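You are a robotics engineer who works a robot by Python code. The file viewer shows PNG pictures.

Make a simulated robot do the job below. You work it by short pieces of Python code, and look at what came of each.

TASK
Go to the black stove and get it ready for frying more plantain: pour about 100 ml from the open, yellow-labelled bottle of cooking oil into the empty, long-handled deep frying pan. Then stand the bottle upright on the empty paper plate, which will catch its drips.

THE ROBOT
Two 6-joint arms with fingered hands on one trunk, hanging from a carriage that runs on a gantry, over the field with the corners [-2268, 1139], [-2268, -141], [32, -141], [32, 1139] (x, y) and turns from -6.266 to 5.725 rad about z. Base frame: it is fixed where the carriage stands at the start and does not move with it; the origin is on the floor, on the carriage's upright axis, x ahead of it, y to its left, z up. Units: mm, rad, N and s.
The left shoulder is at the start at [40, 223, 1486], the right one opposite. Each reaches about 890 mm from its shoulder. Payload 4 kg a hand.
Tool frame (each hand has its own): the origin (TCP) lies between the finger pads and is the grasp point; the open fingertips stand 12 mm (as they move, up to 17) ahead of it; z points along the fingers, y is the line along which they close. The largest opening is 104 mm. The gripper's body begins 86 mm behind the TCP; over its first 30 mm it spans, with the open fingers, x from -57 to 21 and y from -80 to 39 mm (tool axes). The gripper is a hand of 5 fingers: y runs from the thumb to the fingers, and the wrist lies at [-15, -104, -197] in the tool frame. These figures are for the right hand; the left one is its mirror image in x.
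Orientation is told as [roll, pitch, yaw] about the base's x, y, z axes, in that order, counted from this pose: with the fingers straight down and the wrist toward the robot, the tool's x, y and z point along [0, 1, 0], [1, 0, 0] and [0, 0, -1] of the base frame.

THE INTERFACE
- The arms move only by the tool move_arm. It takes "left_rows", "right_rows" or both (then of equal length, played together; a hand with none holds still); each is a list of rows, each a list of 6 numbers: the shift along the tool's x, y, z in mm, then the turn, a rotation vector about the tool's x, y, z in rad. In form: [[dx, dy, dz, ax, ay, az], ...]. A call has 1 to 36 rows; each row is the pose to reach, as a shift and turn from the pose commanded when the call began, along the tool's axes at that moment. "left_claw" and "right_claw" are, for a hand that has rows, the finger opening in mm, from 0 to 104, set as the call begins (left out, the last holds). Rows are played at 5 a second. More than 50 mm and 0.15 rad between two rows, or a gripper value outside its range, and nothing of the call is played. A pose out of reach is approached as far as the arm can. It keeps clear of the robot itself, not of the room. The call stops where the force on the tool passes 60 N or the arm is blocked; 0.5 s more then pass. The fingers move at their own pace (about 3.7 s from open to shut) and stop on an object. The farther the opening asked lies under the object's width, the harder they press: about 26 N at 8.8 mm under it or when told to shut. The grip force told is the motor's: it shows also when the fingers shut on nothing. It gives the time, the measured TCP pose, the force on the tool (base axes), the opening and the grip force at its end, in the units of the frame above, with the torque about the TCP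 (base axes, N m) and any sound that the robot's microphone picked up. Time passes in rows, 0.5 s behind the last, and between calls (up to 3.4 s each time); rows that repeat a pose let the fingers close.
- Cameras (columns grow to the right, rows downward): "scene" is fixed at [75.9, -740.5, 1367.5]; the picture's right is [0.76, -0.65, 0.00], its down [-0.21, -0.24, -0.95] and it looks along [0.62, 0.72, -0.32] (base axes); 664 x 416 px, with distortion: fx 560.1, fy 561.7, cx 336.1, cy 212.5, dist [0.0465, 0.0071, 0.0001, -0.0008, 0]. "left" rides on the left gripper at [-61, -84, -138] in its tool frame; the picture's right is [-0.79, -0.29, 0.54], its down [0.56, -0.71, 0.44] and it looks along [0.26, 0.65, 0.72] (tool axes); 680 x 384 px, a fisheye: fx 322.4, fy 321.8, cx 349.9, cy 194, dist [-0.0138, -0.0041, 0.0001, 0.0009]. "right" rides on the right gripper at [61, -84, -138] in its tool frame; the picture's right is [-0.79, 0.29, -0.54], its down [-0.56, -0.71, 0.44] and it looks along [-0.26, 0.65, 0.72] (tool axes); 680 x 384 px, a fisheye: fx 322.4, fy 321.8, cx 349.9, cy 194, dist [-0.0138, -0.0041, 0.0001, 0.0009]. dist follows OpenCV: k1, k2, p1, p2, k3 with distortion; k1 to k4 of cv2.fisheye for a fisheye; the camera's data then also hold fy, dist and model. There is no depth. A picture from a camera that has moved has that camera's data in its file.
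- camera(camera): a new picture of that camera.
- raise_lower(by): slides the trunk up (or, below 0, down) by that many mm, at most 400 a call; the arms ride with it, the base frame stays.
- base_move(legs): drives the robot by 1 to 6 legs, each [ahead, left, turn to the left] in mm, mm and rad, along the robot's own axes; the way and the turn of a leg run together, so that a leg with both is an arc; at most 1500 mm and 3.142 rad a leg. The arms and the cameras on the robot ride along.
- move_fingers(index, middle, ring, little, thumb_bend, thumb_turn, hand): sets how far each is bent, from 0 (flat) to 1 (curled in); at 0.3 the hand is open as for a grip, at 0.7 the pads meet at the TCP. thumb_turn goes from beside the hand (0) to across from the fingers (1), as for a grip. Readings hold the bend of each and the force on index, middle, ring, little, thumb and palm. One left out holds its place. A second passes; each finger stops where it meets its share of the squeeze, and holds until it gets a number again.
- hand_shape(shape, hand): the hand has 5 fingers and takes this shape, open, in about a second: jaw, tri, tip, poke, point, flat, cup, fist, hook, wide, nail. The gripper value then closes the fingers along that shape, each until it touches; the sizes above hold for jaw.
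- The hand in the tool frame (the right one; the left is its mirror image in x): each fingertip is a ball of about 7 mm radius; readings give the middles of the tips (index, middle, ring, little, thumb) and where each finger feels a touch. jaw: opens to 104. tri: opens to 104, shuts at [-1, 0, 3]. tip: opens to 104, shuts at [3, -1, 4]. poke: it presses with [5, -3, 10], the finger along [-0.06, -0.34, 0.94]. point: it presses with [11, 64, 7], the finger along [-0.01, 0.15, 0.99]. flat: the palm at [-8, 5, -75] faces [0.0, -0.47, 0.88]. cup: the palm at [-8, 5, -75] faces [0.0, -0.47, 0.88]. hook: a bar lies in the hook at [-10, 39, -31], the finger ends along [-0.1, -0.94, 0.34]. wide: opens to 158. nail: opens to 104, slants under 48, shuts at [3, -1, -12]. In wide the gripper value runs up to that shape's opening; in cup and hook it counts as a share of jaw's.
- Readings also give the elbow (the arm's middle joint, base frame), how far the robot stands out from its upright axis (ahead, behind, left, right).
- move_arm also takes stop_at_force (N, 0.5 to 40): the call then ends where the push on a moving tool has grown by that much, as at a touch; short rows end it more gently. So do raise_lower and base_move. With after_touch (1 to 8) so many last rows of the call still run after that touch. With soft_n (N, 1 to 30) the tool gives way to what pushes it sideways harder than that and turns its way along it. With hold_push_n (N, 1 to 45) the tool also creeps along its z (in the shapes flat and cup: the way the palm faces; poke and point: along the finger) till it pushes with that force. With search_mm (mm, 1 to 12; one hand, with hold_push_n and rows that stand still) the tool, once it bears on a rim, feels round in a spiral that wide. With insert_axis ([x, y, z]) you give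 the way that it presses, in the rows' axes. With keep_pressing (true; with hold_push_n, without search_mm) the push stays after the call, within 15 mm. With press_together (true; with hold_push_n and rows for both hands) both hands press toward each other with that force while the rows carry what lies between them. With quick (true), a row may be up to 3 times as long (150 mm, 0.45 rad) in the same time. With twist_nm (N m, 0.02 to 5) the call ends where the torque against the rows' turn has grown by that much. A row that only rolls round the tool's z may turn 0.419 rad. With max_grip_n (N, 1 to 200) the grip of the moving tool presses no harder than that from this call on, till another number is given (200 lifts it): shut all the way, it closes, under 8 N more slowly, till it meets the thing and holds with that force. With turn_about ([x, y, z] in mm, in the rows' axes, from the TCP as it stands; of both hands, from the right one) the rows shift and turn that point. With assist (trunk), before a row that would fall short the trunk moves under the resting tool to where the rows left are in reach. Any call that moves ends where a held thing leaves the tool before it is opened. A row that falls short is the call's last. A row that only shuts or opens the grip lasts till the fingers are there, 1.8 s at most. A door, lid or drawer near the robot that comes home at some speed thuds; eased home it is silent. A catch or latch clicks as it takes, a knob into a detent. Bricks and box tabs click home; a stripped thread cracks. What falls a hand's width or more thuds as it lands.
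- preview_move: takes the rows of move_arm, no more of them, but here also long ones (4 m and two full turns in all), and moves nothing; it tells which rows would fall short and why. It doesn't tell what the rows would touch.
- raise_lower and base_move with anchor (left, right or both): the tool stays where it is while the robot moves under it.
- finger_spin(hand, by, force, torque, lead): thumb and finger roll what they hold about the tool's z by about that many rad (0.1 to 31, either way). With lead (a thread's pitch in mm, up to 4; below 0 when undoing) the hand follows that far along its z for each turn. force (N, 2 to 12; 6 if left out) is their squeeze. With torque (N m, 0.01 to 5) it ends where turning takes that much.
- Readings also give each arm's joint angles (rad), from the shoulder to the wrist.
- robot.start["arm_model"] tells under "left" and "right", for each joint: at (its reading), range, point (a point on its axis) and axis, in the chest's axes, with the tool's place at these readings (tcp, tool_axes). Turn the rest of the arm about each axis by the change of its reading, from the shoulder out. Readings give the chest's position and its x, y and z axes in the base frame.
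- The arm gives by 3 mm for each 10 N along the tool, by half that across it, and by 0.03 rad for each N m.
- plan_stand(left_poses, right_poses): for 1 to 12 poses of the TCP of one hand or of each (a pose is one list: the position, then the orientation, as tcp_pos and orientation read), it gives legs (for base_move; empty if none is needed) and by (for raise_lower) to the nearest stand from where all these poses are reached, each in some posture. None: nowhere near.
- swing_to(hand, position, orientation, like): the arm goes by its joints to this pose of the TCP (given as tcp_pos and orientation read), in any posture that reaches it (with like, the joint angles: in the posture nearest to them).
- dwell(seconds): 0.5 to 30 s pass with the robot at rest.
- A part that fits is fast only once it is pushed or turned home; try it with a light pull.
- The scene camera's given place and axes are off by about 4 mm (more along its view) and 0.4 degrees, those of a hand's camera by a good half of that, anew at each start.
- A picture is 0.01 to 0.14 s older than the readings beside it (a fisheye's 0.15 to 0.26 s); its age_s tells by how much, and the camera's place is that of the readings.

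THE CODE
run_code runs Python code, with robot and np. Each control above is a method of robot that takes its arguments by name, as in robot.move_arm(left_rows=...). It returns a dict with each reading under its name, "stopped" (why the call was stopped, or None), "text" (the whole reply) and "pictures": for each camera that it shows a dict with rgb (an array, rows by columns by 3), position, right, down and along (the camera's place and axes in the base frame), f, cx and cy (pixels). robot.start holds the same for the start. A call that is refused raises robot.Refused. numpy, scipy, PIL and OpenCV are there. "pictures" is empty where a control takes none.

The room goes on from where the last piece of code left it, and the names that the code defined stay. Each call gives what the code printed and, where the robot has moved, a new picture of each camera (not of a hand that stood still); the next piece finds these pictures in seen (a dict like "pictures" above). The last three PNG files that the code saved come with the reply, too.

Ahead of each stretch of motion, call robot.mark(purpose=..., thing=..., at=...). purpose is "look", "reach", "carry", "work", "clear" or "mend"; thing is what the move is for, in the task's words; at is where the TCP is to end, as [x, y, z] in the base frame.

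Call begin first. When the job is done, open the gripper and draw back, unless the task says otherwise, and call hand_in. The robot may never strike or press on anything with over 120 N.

Request:
begin()

```text
The code runs in /workdir/runs/start0.
time_s: 0.0
left_tcp_pos: [582.8, 268.1, 1208.1]
left_orientation: [0.001, 0.001, 0.0]
left_wrist_force: [-1.0, 0.4, 0.1]
left_torque: [-0.06, 0.02, 0.01]
left_gripper_width: 103.7
left_gripper_force: 0.0
left_shape: jaw
left_bend: [0.3, 0.3, 0.3, 0.3, 0.3, 0.98]
left_finger forces: [0.1, 0.0, 0.0, 0.1, 0.0, 0.0]
left_fingertips: [[-11.3, 57.9, 3.2], [9.8, 59.2, 4.2], [31.5, 58.7, 0.2], [55.0, 55.3, -18.3], [0.8, -59.1, 1.9]]
left_joint angles: [0.534, -0.009, 0.0, 1.834, -0.009, -1.723, -0.002]
left_elbow: [243.9, 220.3, 1201.7]
right_tcp_pos: [457.0, -212.6, 1258.6]
right_orientation: [0.0, -0.001, 0.001]
right_wrist_force: [0.2, -0.2, -0.8]
right_torque: [0.02, 0.03, 0.01]
right_gripper_width: 103.7
right_gripper_force: 0.0
right_shape: jaw
right_bend: [0.3, 0.3, 0.3, 0.3, 0.3, 0.98]
right_finger forces: [0.1, 0.0, 0.0, 0.0, 0.1, 0.0]
right_fingertips: [[11.2, 57.8, 2.8], [-10.1, 58.5, 3.9], [-31.0, 59.9, 0.3], [-54.5, 54.8, -17.2], [0.4, -59.5, 1.8]]
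right_joint angles: [0.438, 0.396, 0.0, 2.271, -2.712, 2.007, -2.864]
right_elbow: [200.1, -359.1, 1214.4]
trunk travel left (down, up): [-659.0, 141.0]
robot x, y, heading: [-0.7, -2.4, 0.002]
stands out: [659.0, 94.0, 330.0, 424.0]
chest position: [-0.4, 0.5, 1486.3]
chest axes: [[1.0, 0.0, 0.0], [0.0, 1.0, 0.0], [0.0, 0.0, 1.0]]
at 0 s; pictures: scene, right, left
```

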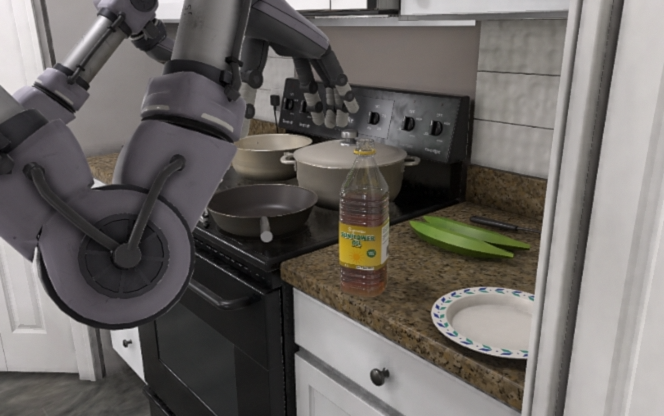

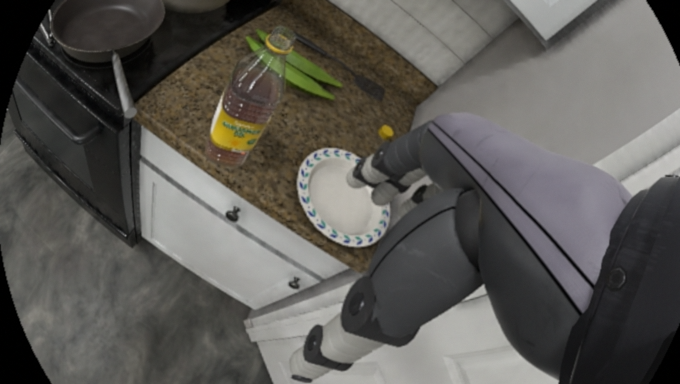

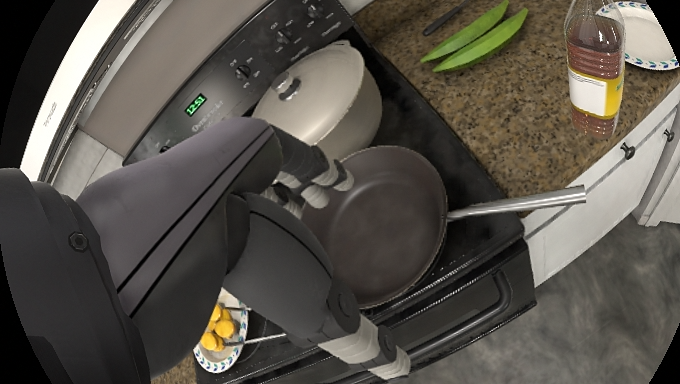

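```python
import numpy as np, cv2, json
from PIL import Image
S=robot.start
print(S.keys())
for k,p in S['pictures'].items():
    print(k,{a:(b if a!='rgb' else b.shape) for a,b in p.items()})
print(json.dumps(S['arm_model'],default=str))
P0=S['pictures']
for k,p in P0.items():
    Image.fromarray(p['rgb']).resize((p['rgb'].shape[1]*2,p['rgb'].shape[0]*2),Image.LANCZOS).save(f'{k}0.png')
```

```text
dict_keys(['stopped', 'text', 'time_s', 'left_tcp_pos', 'left_orientation', 'left_wrist_force', 'left_torque', 'left_gripper_width', 'left_gripper_force', 'left_shape', 'left_bend', 'left_finger forces', 'left_fingertips', 'left_joint angles', 'left_elbow', 'right_tcp_pos', 'right_orientation', 'right_wrist_force', 'right_torque', 'right_gripper_width', 'right_gripper_force', 'right_shape', 'right_bend', 'right_finger forces', 'right_fingertips', 'right_joint angles', 'right_elbow', 'trunk travel left (down, up)', 'robot x, y, heading', 'stands out', 'chest position', 'chest axes', 'pictures', 'arm_model'])
scene {'position': array([  75.9, -740.5, 1367.5]), 'right': array([ 0.757 , -0.6534,  0.    ]), 'down': array([-0.2063, -0.239 , -0.9488]), 'along': array([ 0.62  ,  0.7183, -0.3158]), 'f': 560.1, 'cx': 336.1, 'cy': 212.5, 'fy': 561.7, 'dist': array([ 0.0465,  0.0071,  0.0001, -0.0008,  0.    ]), 'model': 'radial', 'age_s': 0.088, 'rgb': (416, 664, 3)}
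right {'position': array([ 371.6, -152.8, 1397.5]), 'right': array([ 0.2889, -0.7887,  0.5427]), 'down': array([-0.7058, -0.5584, -0.4359]), 'along': array([ 0.6468, -0.2571, -0.718 ]), 'f': 322.4, 'cx': 349.9, 'cy': 194.0, 'fy': 321.8, 'dist': array([-0.0138, -0.0041,  0.0001,  0.0009]), 'model': 'fisheye', 'age_s': 0.221, 'rgb': (384, 680, 3)}
left {'position': array([ 498.1,  205.9, 1346.5]), 'right': array([-0.2876, -0.7895, -0.5423]), 'down': array([-0.7066,  0.5572, -0.4363]), 'along': array([ 0.6466,  0.2577, -0.718 ]), 'f': 322.4, 'cx': 349.9, 'cy': 194.0, 'fy': 321.8, 'dist': array([-0.0138, -0.0041,  0.0001,  0.0009]), 'model': 'fisheye', 'age_s': 0.199, 'rgb': (384, 680, 3)}
{"left": {"at": [0.53372, -0.00908, 0.0, 1.83521, -0.00908, -1.72299, -0.00192], "range": [[-1.15192, 2.96706], [-0.40143, 2.56563], [0.0, 0.0], [0.03491, 2.51327], [-2.86234, 2.86234], [-2.00713, 2.00713], [-3.00197, 3.00197]], "point": [[40.0, 152.4, 0.0], [40.0, 223.0, 0.0], [92.5, 222.0, -88.9], [241.1, 219.8, -280.9], [331.8, 219.8, -231.2], [478.3, 282.9, -80.9], [511.4, 282.9, -124.9]], "axis": [[0.0, -1.0, 0.0], [0.861, 0.0, 0.5087], [0.0, 0.0, 0.0], [-0.0046, -1.0, 0.0079], [-0.6981, -0.0024, -0.716], [0.0018, -1.0, 0.0016], [-0.6018, 0.0002, 0.7986]], "slides": [false, false, false, false, false, false, false], "tcp": [582.7, 267.8, -278.2], "tool_axes": [[-0.0003, 1.0, -0.0004], [1.0, 0.0003, 0.0], [0.0, -0.0004, -1.0]]}, "right": {"at": [0.4372, 0.39636, 0.0, 2.26998, -2.71172, 2.00695, -2.86391], "range": [[-1.15192, 2.96706], [-0.40143, 2.56563], [0.0, 0.0], [0.03491, 2.51327], [-2.86234, 2.86234], [-2.00713, 2.00713], [-3.00197, 3.00197]], "point": [[40.0, -152.3, 0.0], [40.0, -223.0, 0.0], [80.3, -262.8, -86.3], [201.9, -355.8, -274.7], [272.2, -340.2, -200.7], [351.3, -227.9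, -29.9], [384.4, -227.9, -73.9]], "axis": [[0.0, -1.0, 0.0], [-0.9059, 0.0, -0.4235], [0.0, 0.0, 0.0], [-0.1635, -0.9225, 0.3497], [0.4419, 0.2485, 0.862], [-0.2189, 0.9617, -0.165], [0.6018, 0.0, -0.7986]], "slides": [false, false, false, false, false, false, false], "tcp": [455.8, -212.8, -227.2], "tool_axes": [[0.0, 1.0, 0.0], [1.0, 0.0, 0.0], [0.0, 0.0, -1.0]]}}
at 0 s; pictures: scene0.png, right0.png, left0.png
```

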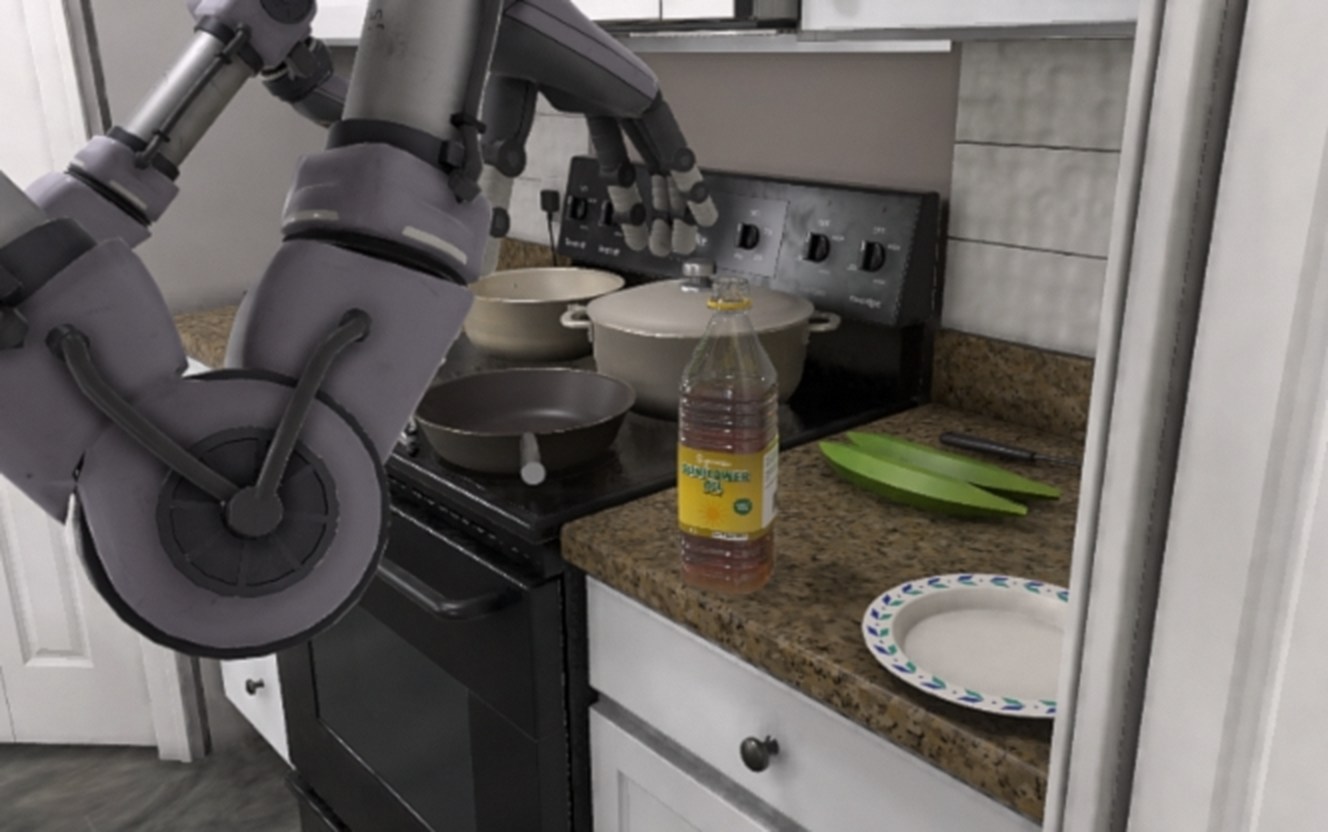

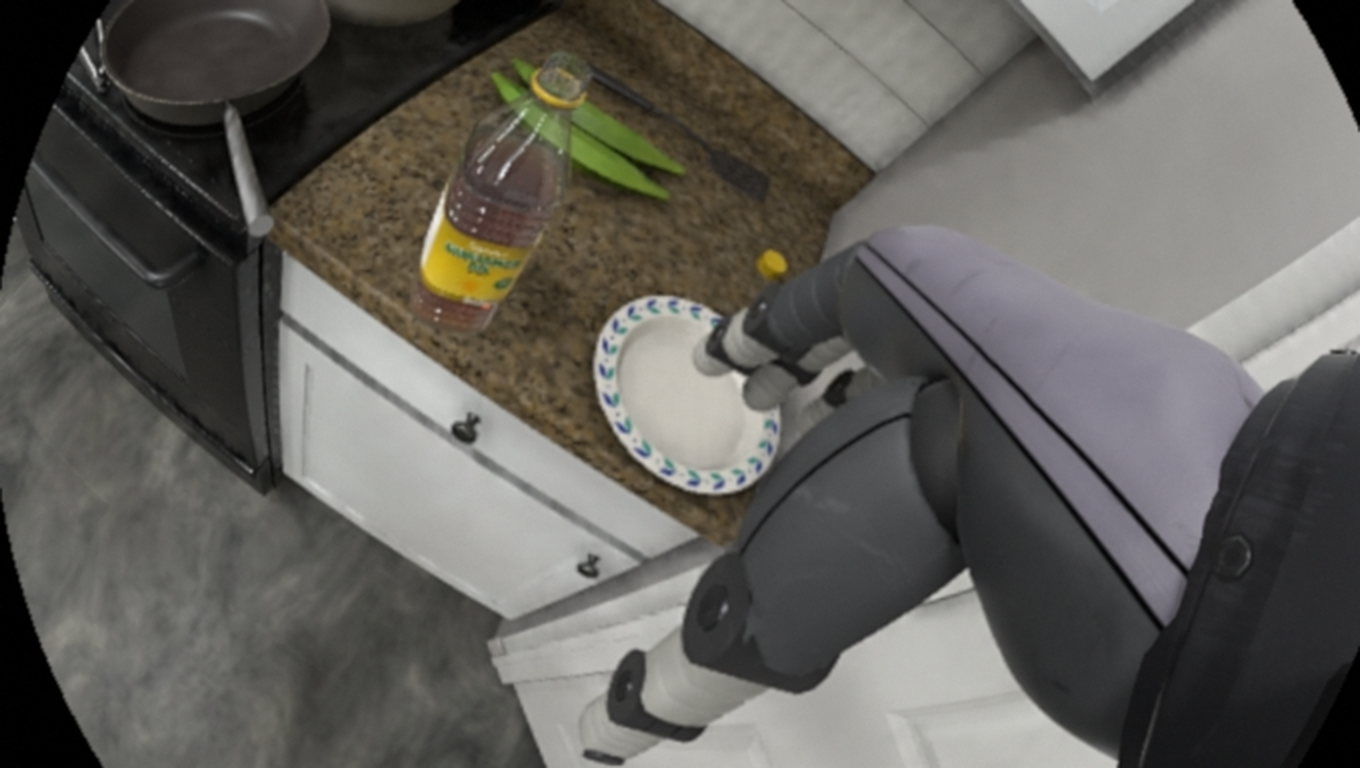

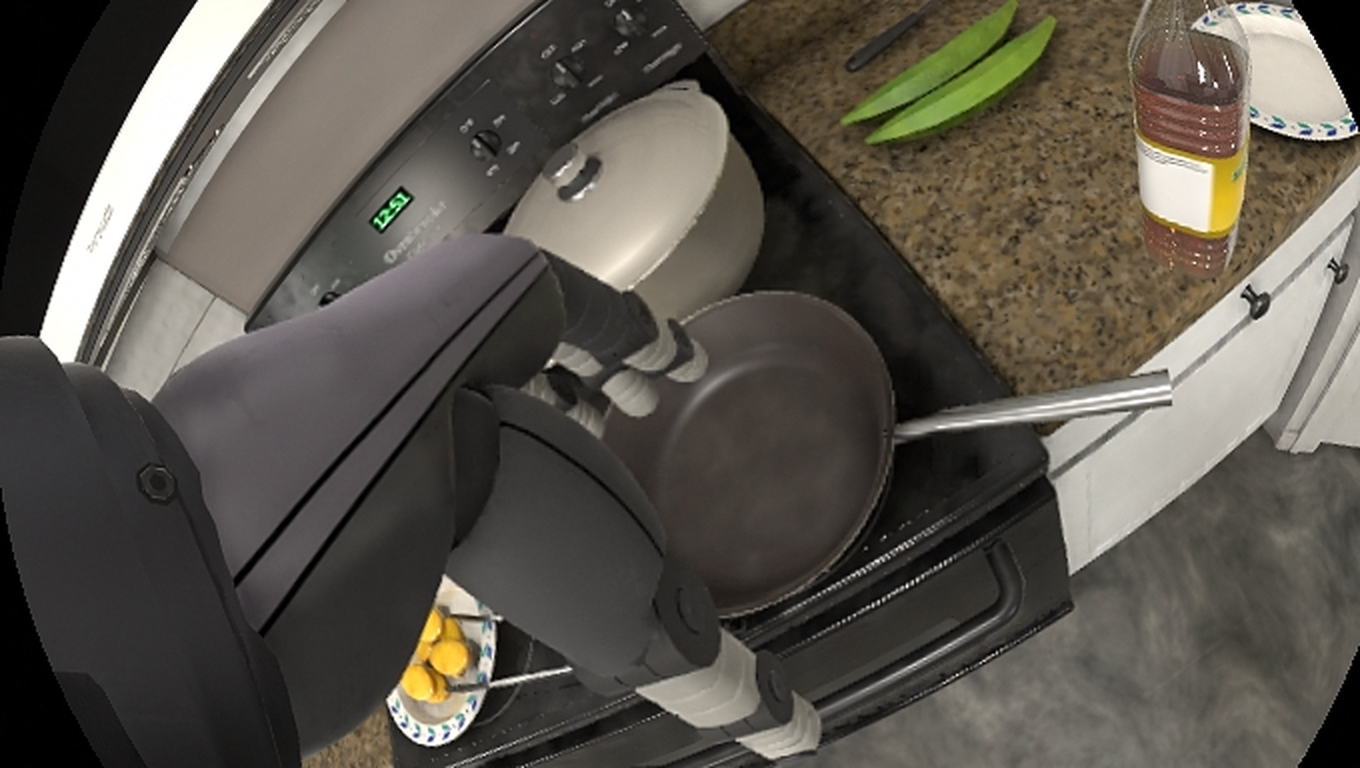

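```python
from scipy.optimize import least_squares
from scipy.spatial.transform import Rotation as Rot
def Kof(p): return np.array([[p['f'],0,p['cx']],[0,p.get('fy',p['f']),p['cy']],[0,0,1.]])
def Rof(p):
    R=np.array([p['right'],p['down'],p['along']],float).T
    u,s,vt=np.linalg.svd(R); return u@vt
def ray(p,u,v):
    pt=np.array([[[u,v]]],float)
    if p['model']=='fisheye': n=cv2.fisheye.undistortPoints(pt,Kof(p),np.array(p['dist'],float))
    else: n=cv2.undistortPoints(pt,Kof(p),np.array(p['dist'],float))
    d=Rof(p)@np.array([n[0,0,0],n[0,0,1],1.]); return np.array(p['position'],float),d/np.linalg.norm(d)
def proj(p,X):
    X=np.atleast_2d(np.array(X,float)); Xc=(X-np.array(p['position']))@Rof(p)
    if p['model']=='fisheye':
        r=np.hypot(Xc[:,0],Xc[:,1]); th=np.arctan2(r,Xc[:,2]); k=p['dist']
        td=th*(1+k[0]*th**2+k[1]*th**4+k[2]*th**6+k[3]*th**8); s=td/np.maximum(r,1e-9)
        return np.c_[p['f']*Xc[:,0]*s+p['cx'],p['fy']*Xc[:,1]*s+p['cy']]
    uv,_=cv2.projectPoints(Xc,np.zeros(3),np.zeros(3),Kof(p),np.array(p['dist'],float)); return uv[:,0,:]
def tri(*obs):
    A=np.zeros((3,3));b=np.zeros(3);rs=[ray(*o) for o in obs]
    for o,d in rs:
        M=np.eye(3)-np.outer(d,d);A+=M;b+=M@o
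    X=np.linalg.solve(A,b)
    return X,[float(np.linalg.norm(np.cross(X-o,d))) for o,d in rs]
def onz(p,u,v,z):
    o,d=ray(p,u,v); return o+d*(z-o[2])/d[2]
def crop(p,x0,y0,x1,y1,s,name=None,curves=(),grid=20,img=None,gamma=1):
    im=(p['rgb'] if img is None else img)[y0:y1,x0:x1]
    im=cv2.resize(im,None,fx=s,fy=s,interpolation=cv2.INTER_CUBIC)
    if gamma!=1: im=(255*(im/255.)**gamma).astype(np.uint8)
    im=np.ascontiguousarray(im)
    if grid:
        for x in range(-(-x0//grid)*grid,x1,grid):
            X=int((x-x0+.5)*s); cv2.line(im,(X,0),(X,8),(255,0,0),1); cv2.putText(im,str(x),(X-12,20),0,.4,(255,0,0),1)
        for y in range(-(-y0//grid)*grid,y1,grid):
            Y=int((y-y0+.5)*s); cv2.line(im,(0,Y),(8,Y),(255,0,0),1); cv2.putText(im,str(y),(10,Y+4),0,.4,(255,0,0),1)
    for C,col in curves:
        uv=proj(p,C)
        for u,v in uv:
            if abs(u)<5000 and abs(v)<5000: cv2.circle(im,(int((u-x0+.5)*s),int((v-y0+.5)*s)),1,col,-1)
    if name: Image.fromarray(im).save(name)
    return im
def avg(cam,n=8):
    ps=[robot.camera(camera=cam)['pictures'][cam] for i in range(n)]
    p=dict(ps[0]); p['rgb']=np.mean([q['rgb'] for q in ps],0).round().astype(np.uint8); return p
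A0={k:avg(k,6) for k in ['scene','right','left']}
crop(A0['scene'],310,125,420,305,6,'a.png',grid=10)
crop(A0['right'],190,15,320,175,6,'b.png',grid=10)
crop(A0['left'],550,0,680,150,6,'c.png',grid=10)
print(robot.camera(camera='scene')['text'])
```

```text
taken
at 0 s; pictures: a.png, b.png, c.png
```

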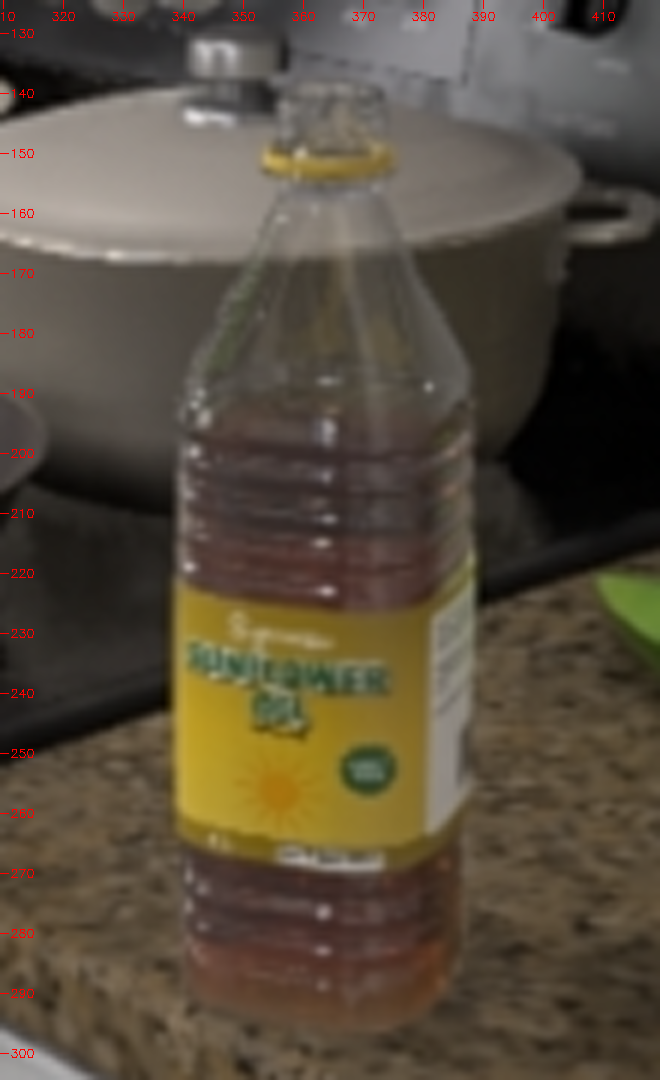

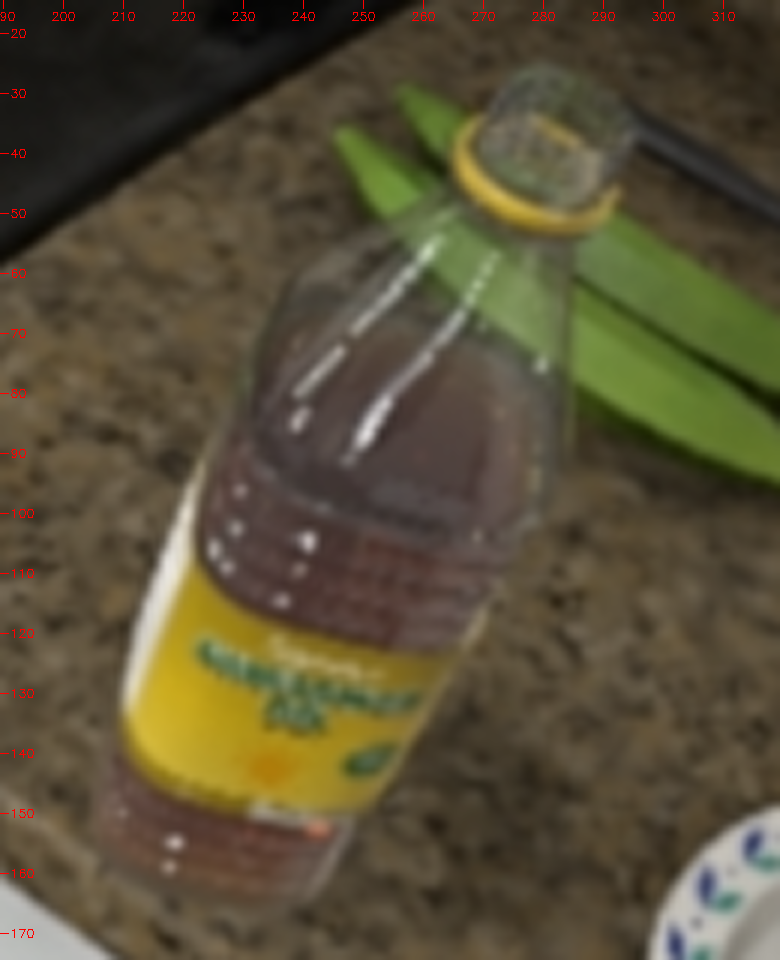

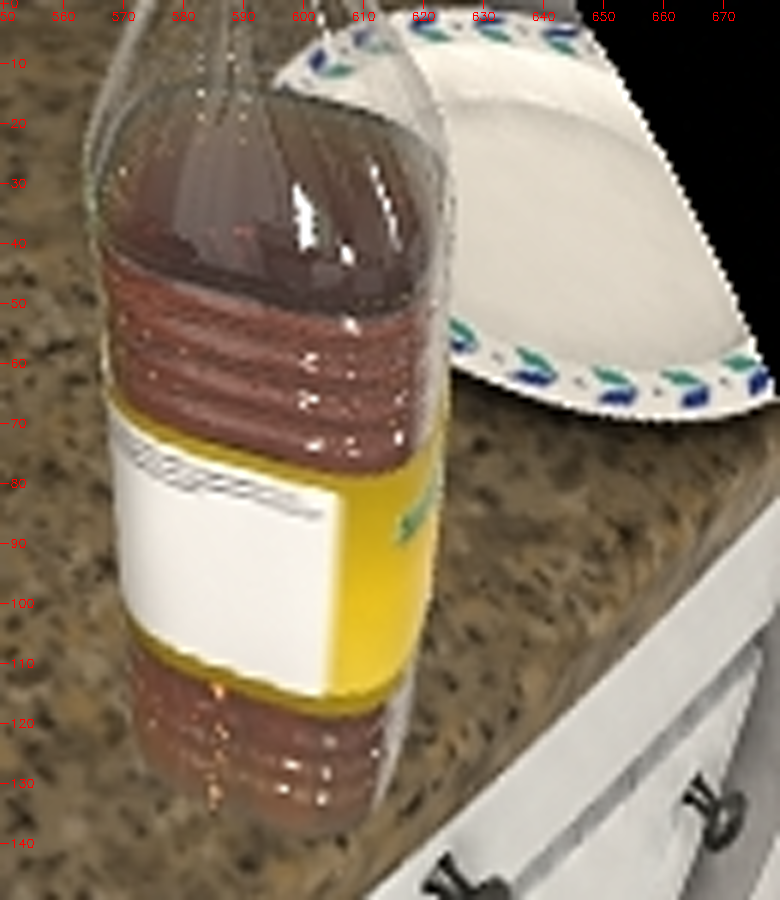

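```python
np.set_printoptions(precision=2,suppress=True,linewidth=150)
s,r,l=A0['scene'],A0['right'],A0['left']
print('ring',tri((s,364.3,150.8),(r,279,43.3)))
print('mouth',tri((s,364.8,140),(r,283,34)))
print('sun',tri((s,355.8,256.3),(r,234.7,142.3)))
print('greendot',tri((s,370.7,252.7),(r,251.2,141.2)))
print('knob',tri((s,377.5,377),(r,232,215.5),(l,629.5,152.5)))
print('plantain tip',tri((s,409.5,222),(r,245.5,36),(l,433,70.5)))
print('plantain tip2',tri((s,513,255),(r,334,98),(l,526,9)))
print('handle end',tri((s,266,236),(r,130,113),(l,585,194)))
crop(s,420,270,560,375,7,'a.png',grid=10)
crop(r,280,130,420,260,7,'b.png',grid=10)
crop(s,190,160,340,260,7,'c.png',grid=10)
```

```text
ring (array([ 716.76,  -70.75, 1168.5 ]), [0.21455855219495232, 0.21455855219459066])
mouth (array([ 716.83,  -69.91, 1185.27]), [1.4955855923406611, 1.4955855923408603])
sun (array([685.01, -87.72, 991.75]), [0.755453771706305, 0.7554537717066526])
greendot (array([ 699.46, -108.68, 1000.75]), [0.17829227631590258, 0.17829227631592132])
knob (array([ 684.55, -146.66,  780.22]), [1.1640882788860907, 1.818024726648372, 2.096628825750931])
plantain tip (array([1019.51,   88.26,  929.93]), [0.15713401385670733, 0.610662565797151, 0.6079511377953513])
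plantain tip2 (array([1022.53, -184.73,  929.53]), [2.725946266688112, 2.4129813582096435, 3.0002913162557565])
handle end (array([609.43,  73.23, 999.51]), [1.8500154821012311, 2.6557056936924153, 1.4921555896812433])
at 0 s; pictures: a.png, b.png, c.png
```

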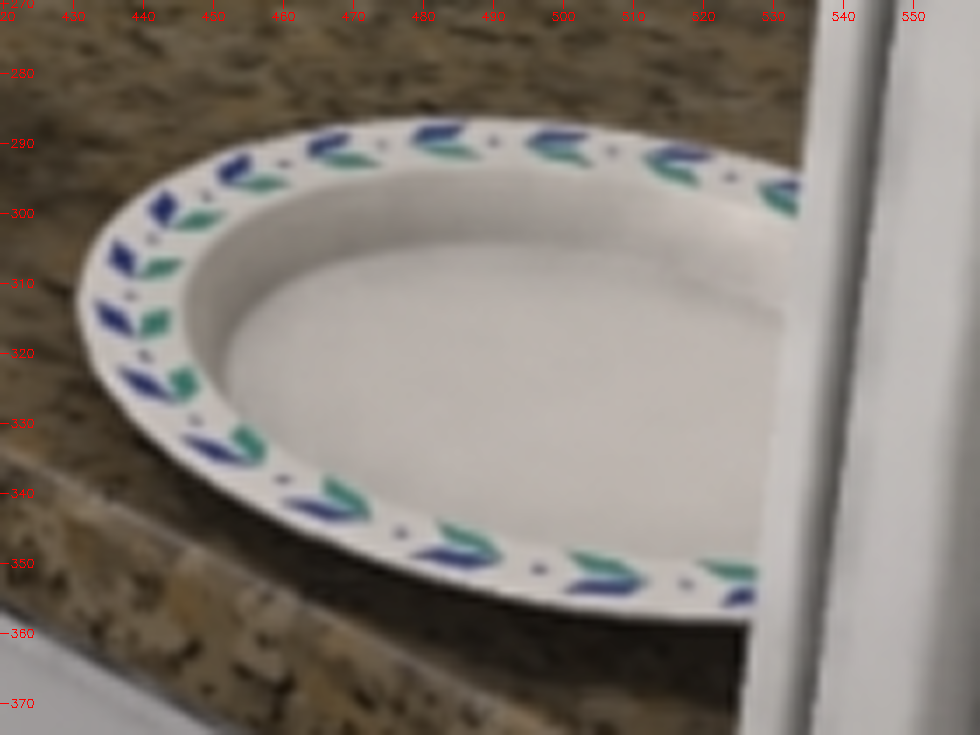

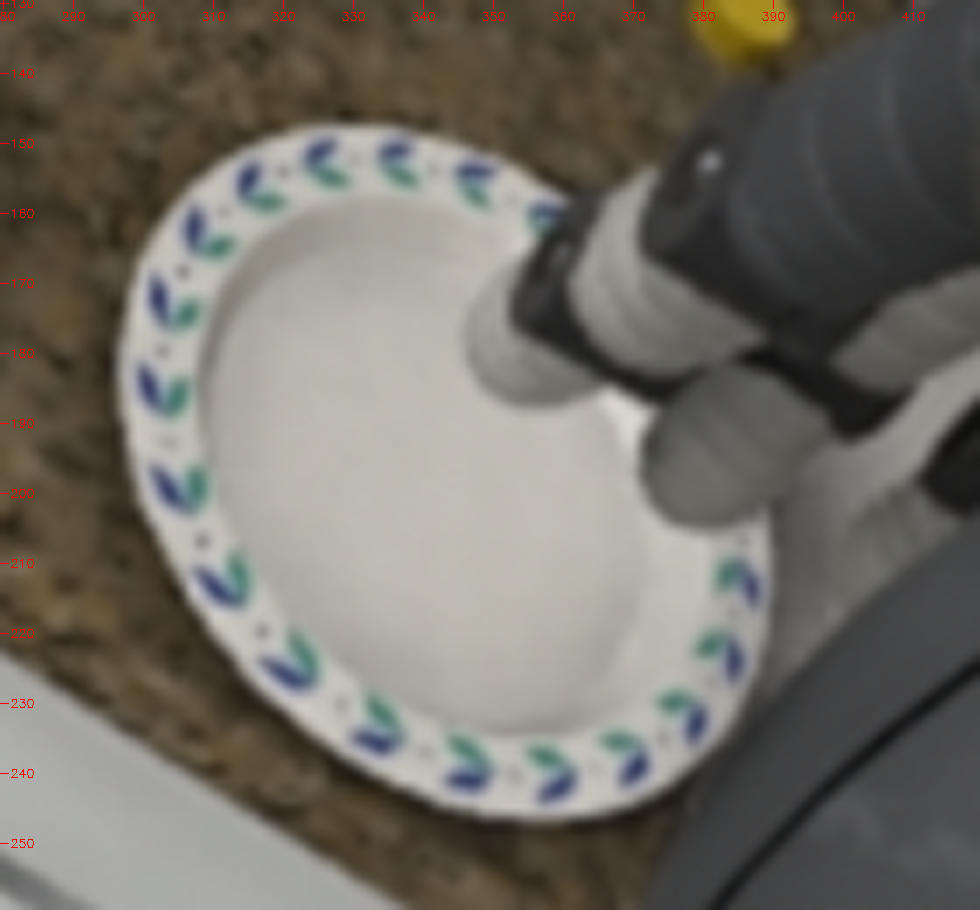

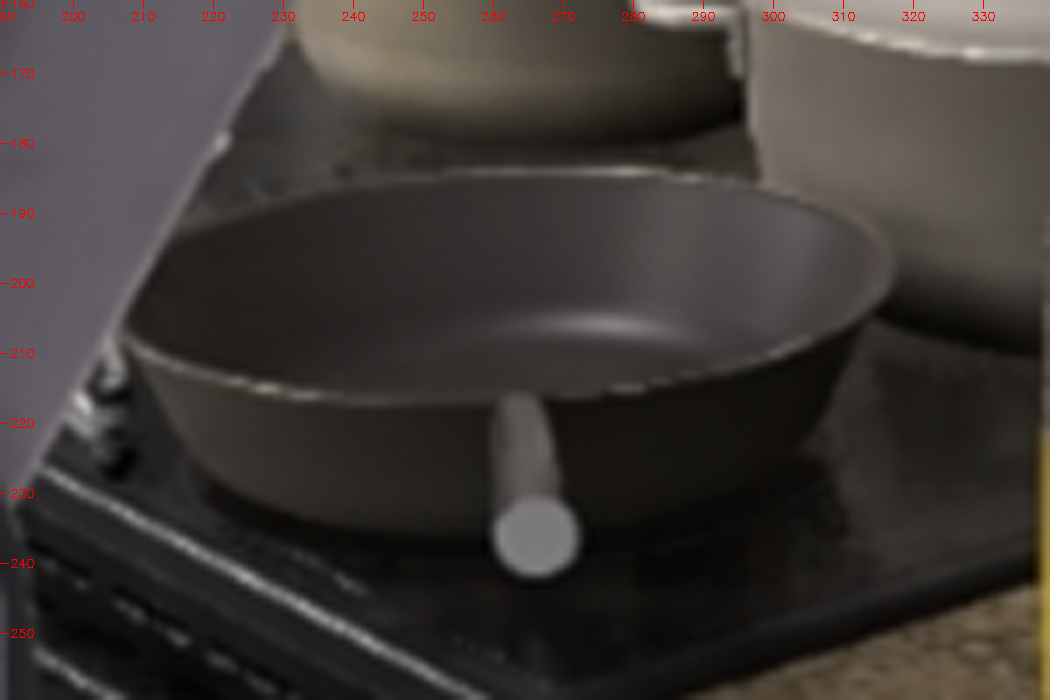

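```python
def c2p(x0,y0,sc,pts): return [(x0+a/sc-.5,y0+b/sc-.5) for a,b in pts]
def fitcirc(obs,x0):
    def f(x):
        return np.concatenate([[np.linalg.norm(onz(p,u,v,x[2])[:2]-x[:2])-x[3] for u,v in pts] for p,pts in obs])
    o=least_squares(f,x0); return o.x,np.std(o.fun)
pl,e=fitcirc([(s,c2p(420,270,7,[(76,300),(130,198),(280,135),(470,117),(700,145),(120,395),(280,520),(480,590),(720,620)])),
 (r,c2p(280,130,7,[(118,360),(160,215),(350,124),(520,168),(140,520),(260,700),(400,795),(540,822),(700,760),(770,600)])),
 (l,c2p(550,0,6,[(280,75),(350,25),(460,8),(460,373),(560,408),(660,420),(760,405)]))],[780,-300,920,110]);print(pl,e)
pan,e=fitcirc([(s,c2p(190,160,7,[(200,230),(400,180),(600,170),(800,200),(890,265),(800,345),(640,385),(350,398),(200,372),(130,338)])),
 (l,c2p(0,0,2,[(700,310),(780,292),(850,322),(893,410),(880,500),(820,576),(740,613)])),
 (r,c2p(0,0,2,[(103,55),(130,90),(200,102),(280,82),(328,25)]))],[800,300,980,130]);print(pan,e)
def circ(c,rad,n=120):
    t=np.linspace(0,2*np.pi,n);return np.c_[c[0]+rad*np.cos(t),c[1]+rad*np.sin(t),np.full(n,c[2])]
def topview(p,z,xr=(500,1400),yr=(-600,700),sc=1.0):
    xs=np.arange(xr[1],xr[0],-1/sc);ys=np.arange(yr[1],yr[0],-1/sc)
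    Y,X=np.meshgrid(ys,xs);uv=proj(p,np.c_[X.ravel(),Y.ravel(),np.full(X.size,z)]).reshape(*X.shape,2).astype(np.float32)
    im=cv2.remap(p['rgb'],uv[...,0],uv[...,1],cv2.INTER_CUBIC)
    return im
def gridtop(im,xr=(500,1400),yr=(-600,700),sc=1.0,g=100):
    im=im.copy()
    for x in range(-(-xr[0]//g)*g,xr[1],g):
        v=int((xr[1]-x)*sc);cv2.line(im,(0,v),(im.shape[1],v),(0,200,255),1);cv2.putText(im,str(x),(2,v-2),0,.45,(255,0,0),1)
    for y in range(-(-yr[0]//g)*g,yr[1],g):
        u=int((yr[1]-y)*sc);cv2.line(im,(u,0),(u,im.shape[0]),(0,200,255),1);cv2.putText(im,str(y),(u+2,12),0,.45,(255,0,0),1)
    return im
# counter height by texture match
for z in range(890,935,3):
    g=[cv2.GaussianBlur(topview(p,z,(760,940),(20,110)).mean(2),(0,0),2) for p in (s,r,l)]
    g=[a-cv2.GaussianBlur(a,(0,0),10) for a in g]
    h=[cv2.GaussianBlur(topview(p,z,(800,950),(-200,-110)).mean(2),(0,0),2) for p in (s,r,l)]
    h=[a-cv2.GaussianBlur(a,(0,0),10) for a in h]
    cc=lambda a,b:round(np.corrcoef(a.ravel(),b.ravel())[0,1],2)
    print(z,cc(g[0],g[1]),cc(g[0],g[2]),cc(g[1],g[2]),'|',cc(h[0],h[1]),cc(h[0],h[2]),cc(h[1],h[2]))
for k,p in A0.items(): Image.fromarray(gridtop(topview(p,912))).save(k+'_top.png')
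```

```text
[ 787.23 -311.15  929.63  111.08] 2.822769402006557
[773.32 335.6  978.88 130.85] 2.215607882362022
890 0.02 0.01 -0.15 | 0.07 0.01 -0.01
893 0.11 0.0 -0.13 | 0.07 -0.02 -0.01
896 0.13 0.06 -0.02 | 0.1 0.04 0.01
899 0.11 0.11 0.2 | 0.09 0.07 0.09
902 0.11 0.1 0.5 | 0.02 -0.02 0.21
905 0.11 0.1 0.74 | -0.1 -0.03 0.24
908 0.07 0.05 0.75 | -0.1 0.02 0.2
911 0.04 0.02 0.55 | 0.16 -0.01 0.13
914 0.05 -0.03 0.29 | 0.45 -0.01 0.07
917 0.04 -0.01 0.1 | 0.31 0.04 0.02
920 0.02 0.02 0.02 | 0.01 -0.05 -0.02
923 -0.01 0.03 0.0 | -0.12 -0.08 -0.07
926 -0.06 0.06 0.01 | -0.11 0.0 -0.12
929 -0.06 0.08 0.01 | -0.01 0.07 -0.13
932 -0.03 0.07 0.01 | 0.08 0.07 -0.11
at 0 s; pictures: scene_top.png, right_top.png, left_top.png
```

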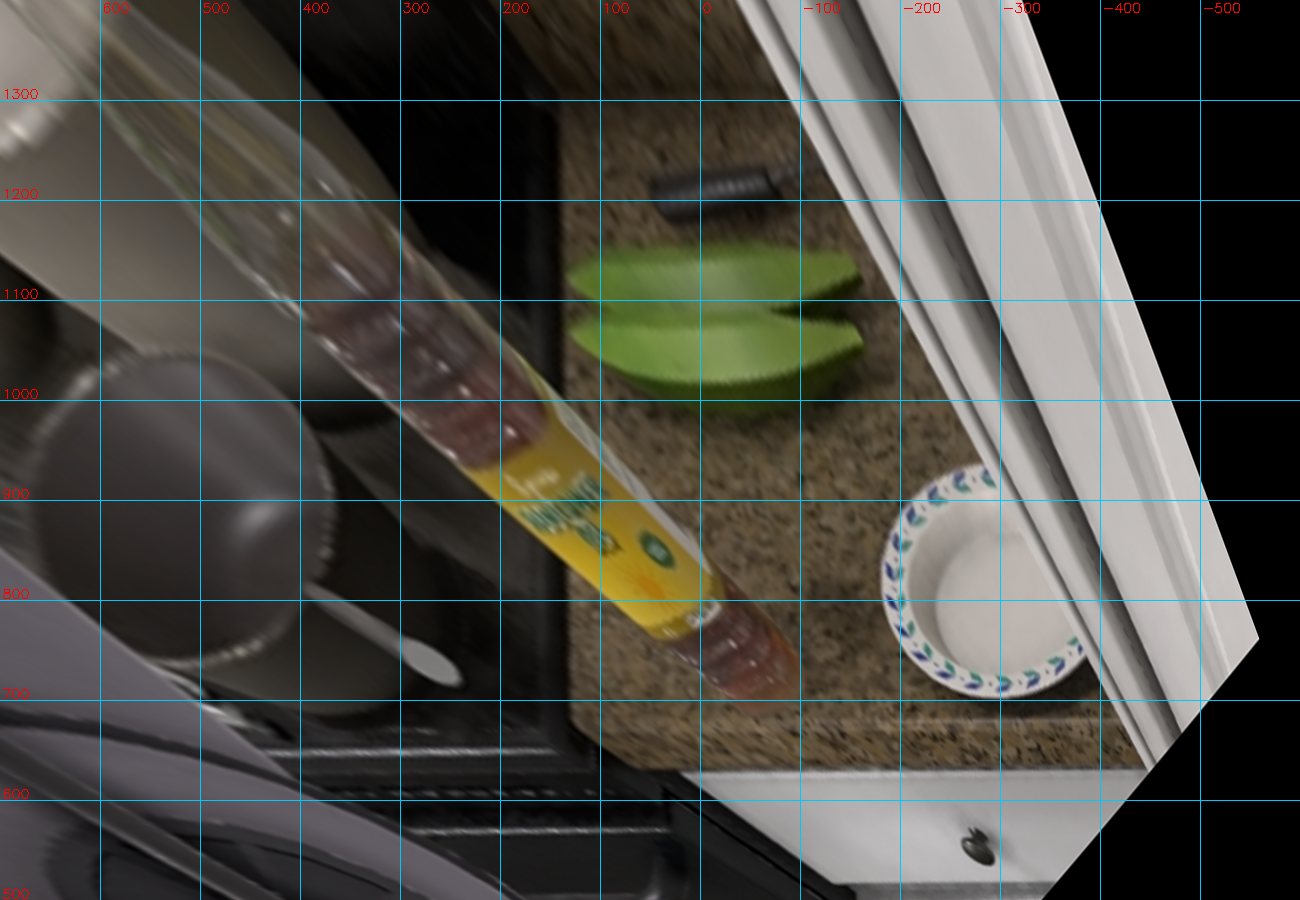

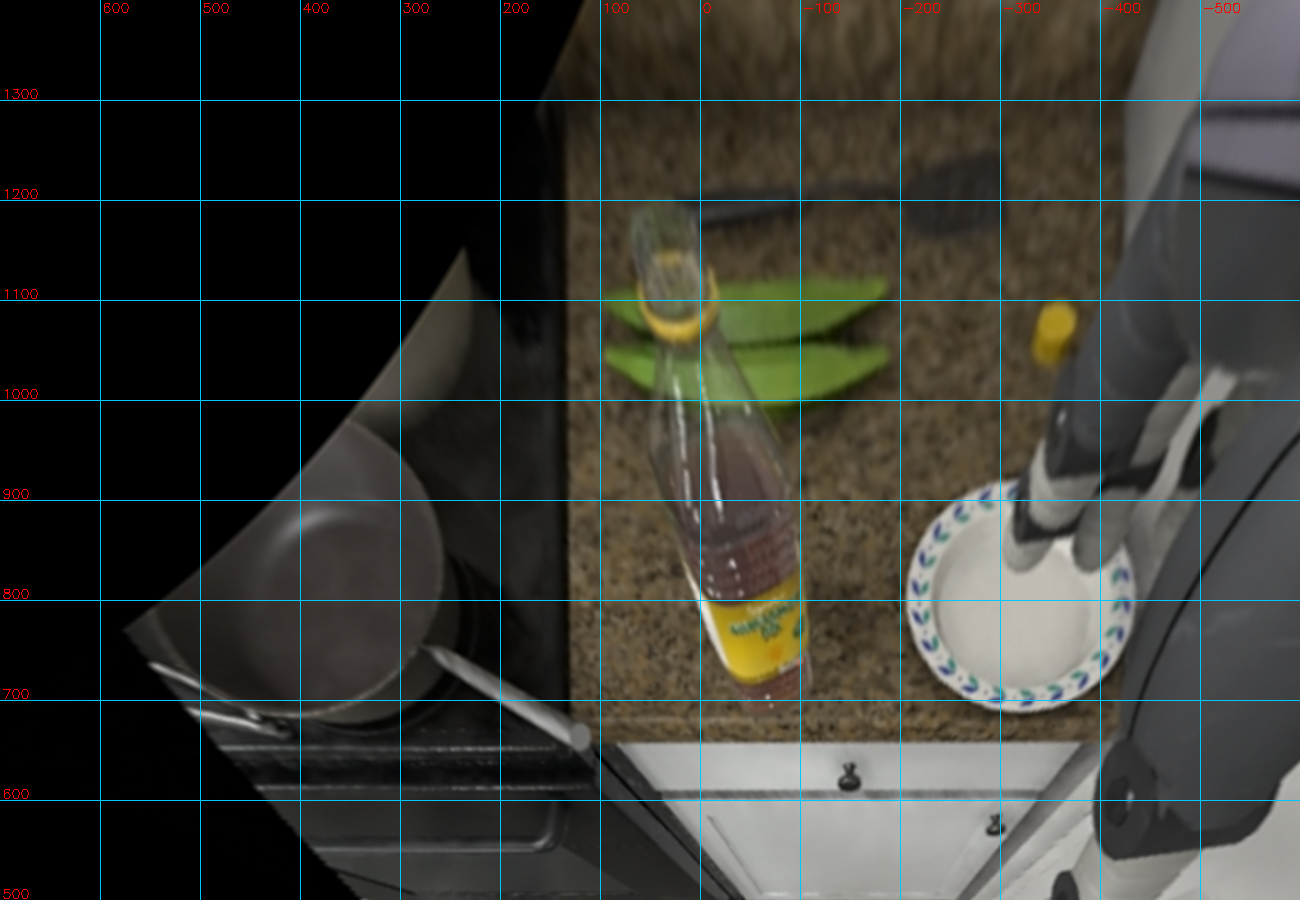

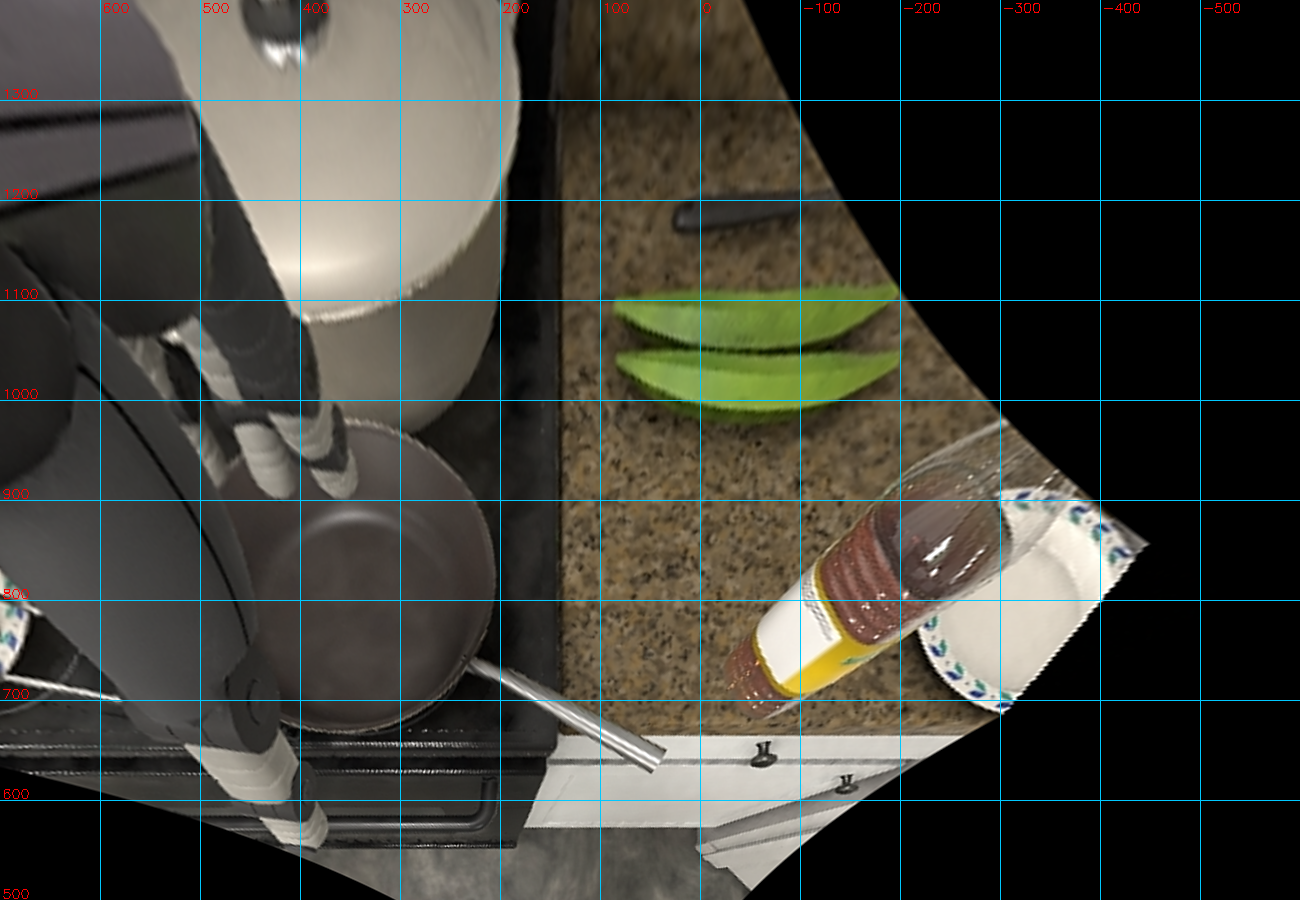

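```python
for n,(u,v,z) in {'frame foot':(244,322,0),'frame foot2':(250,341,0),'door foot':(257,343,0),'door foot2':(275,383,0),'wall/counter back':(416,106,912),'wall/counter':(412,128,912),'counter front':(362,272,912)}.items(): print(n,onz(r,u,v,z))
for u,v in [(523,410),(570,5),(545,410),(595,5),(565,410),(622,5)]:
    o,d=ray(s,u,v); print(u,v,[ (o+d*(x-o[0])/d[0]).round() for x in (550,600,650)])
print('upper cab corner',ray(r,546,46), 'scene bottom edge',ray(s,560,17))
def section(a,rc,n=96):
    pts=[]
    for k in range(4):
        c=np.array([np.cos(k*np.pi/2+np.pi/4),np.sin(k*np.pi/2+np.pi/4)])*np.sqrt(2)*(a-rc)
        for t in np.linspace(0,np.pi/2,n//8): pts.append(c+rc*np.array([np.cos(t+k*np.pi/2),np.sin(t+k*np.pi/2)]))
        c2=np.array([np.cos((k+1)*np.pi/2+np.pi/4),np.sin((k+1)*np.pi/2+np.pi/4)])*np.sqrt(2)*(a-rc)
        nn=rc*np.array([np.cos((k+1)*np.pi/2),np.sin((k+1)*np.pi/2)])
        for t in np.linspace(0,1,n//8+2)[1:-1]: pts.append(c*(1-t)+c2*t+nn)
    return np.array(pts)
def sup(a,m,n=120):
    t=np.linspace(0,2*np.pi,n,endpoint=False);rr=a/(abs(np.cos(t))**m+abs(np.sin(t))**m)**(1/m);return np.c_[rr*np.cos(t),rr*np.sin(t)]
def ring(c,z,a,m,yaw,n=120):
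    q=sup(a,m,n)@np.array([[np.cos(yaw),np.sin(yaw)],[-np.sin(yaw),np.cos(yaw)]]);return np.c_[q+c[:2],np.full(len(q),z)]
top=[(s,c2p(310,125,6,[(176,578),(200,596),(260,605),(340,611),(400,608),(450,588),(474,555)])),
     (r,c2p(190,15,6,[(200,475),(196,540),(215,585),(270,622),(340,645),(410,657),(455,650)])),
     (l,c2p(550,0,6,[(108,395),(150,425),(230,452),(330,475),(390,474),(425,452),(445,410)]))]
bot=[(s,c2p(310,125,6,[(178,835),(205,856),(270,868),(340,874),(400,868),(440,848),(468,810)])),
     (r,c2p(190,15,6,[(124,740),(150,780),(200,806),(260,825),(320,836)])),
     (l,c2p(550,0,6,[(126,640),(160,668),(230,694),(320,716),(370,712),(405,680)]))]
def dist2(p,pts,C):
    uv=proj(p,C);out=[]
    for q in pts:
        d=np.linalg.norm(uv-q,axis=1);i=d.argmin();t=uv[(i+1)%len(uv)]-uv[i-1];t/=np.linalg.norm(t);e=q-uv[i];out.append(t[0]*e[1]-t[1]*e[0])
    return out
def f(x):
    res=[]
    for i in range(3):
        off=x[7+2*i:9+2*i]
        res+=dist2(top[i][0],np.array(top[i][1])+off,ring(x[:2],x[2],x[4],x[5],x[6],720))
        res+=dist2(bot[i][0],np.array(bot[i][1])+off,ring(x[:2],x[3],x[4],x[5],x[6],720))
        res+=list(off*.3)
    res+=list(proj(s,[x[0],x[1],x[13]])[0]-x[7:9]-[364.3,150.8])+list(proj(r,[x[0],x[1],x[13]])[0]-x[9:11]-[279,43.3])
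    return res
o=least_squares(f,[717,-70,1045,970,36,4,.5,0,0,0,0,0,0,1168],diff_step=None,x_scale=[1,1,1,1,1,.2,.03]+[1]*7);B=o.x;print(B,np.std(o.fun))
cv=[(ring(B,z,B[4],B[5],B[6]),c) for z,c in [(B[2],(0,255,0)),(B[3],(0,255,0)),(914,(0,255,255)),(1085,(255,0,255))]]+[(circ([B[0],B[1],1185],14,40),(0,255,0))]
crop(s,310,125,420,305,6,'a.png',cv,10);crop(r,190,15,320,175,6,'b.png',cv,10);crop(l,550,0,680,150,6,'c.png',cv,10);
```

```text
frame foot [ 664.51 -426.      0.  ]
frame foot2 [ 599.87 -485.59    0.  ]
door foot [ 606.55 -517.71    0.  ]
door foot2 [ 472.79 -664.34    0.  ]
wall/counter back [1296.32 -423.64  912.  ]
wall/counter [1170.17 -429.52  912.  ]
counter front [ 662.95 -409.45  912.  ]
523 410 [array([ 550., -492.,  984.]), array([ 600., -465.,  943.]), array([ 650., -439.,  903.])]
570 5 [array([ 550., -488., 1382.]), array([ 600., -462., 1383.]), array([ 650., -435., 1385.])]
545 410 [array([ 550., -515.,  998.]), array([ 600., -491.,  959.]), array([ 650., -467.,  920.])]
595 5 [array([ 550., -509., 1381.]), array([ 600., -485., 1382.]), array([ 650., -460., 1384.])]
565 410 [array([ 550., -534., 1009.]), array([ 600., -512.,  972.]), array([ 650., -491.,  934.])]
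622 5 [array([ 550., -530., 1380.]), array([ 600., -508., 1381.]), array([ 650., -486., 1383.])]
upper cab corner (array([ 371.6, -152.8, 1397.5]), array([ 0.92, -0.39, -0.03])) scene bottom edge (array([  75.9, -740.5, 1367.5]), array([0.88, 0.48, 0.01]))
[ 723.1   -66.52 1043.75  963.79   42.05    2.95    0.5     0.84    1.75   -2.32   -0.22    0.87   -0.37 1163.22] 0.37007986244858887
at 0 s; pictures: a.png, b.png, c.png
```

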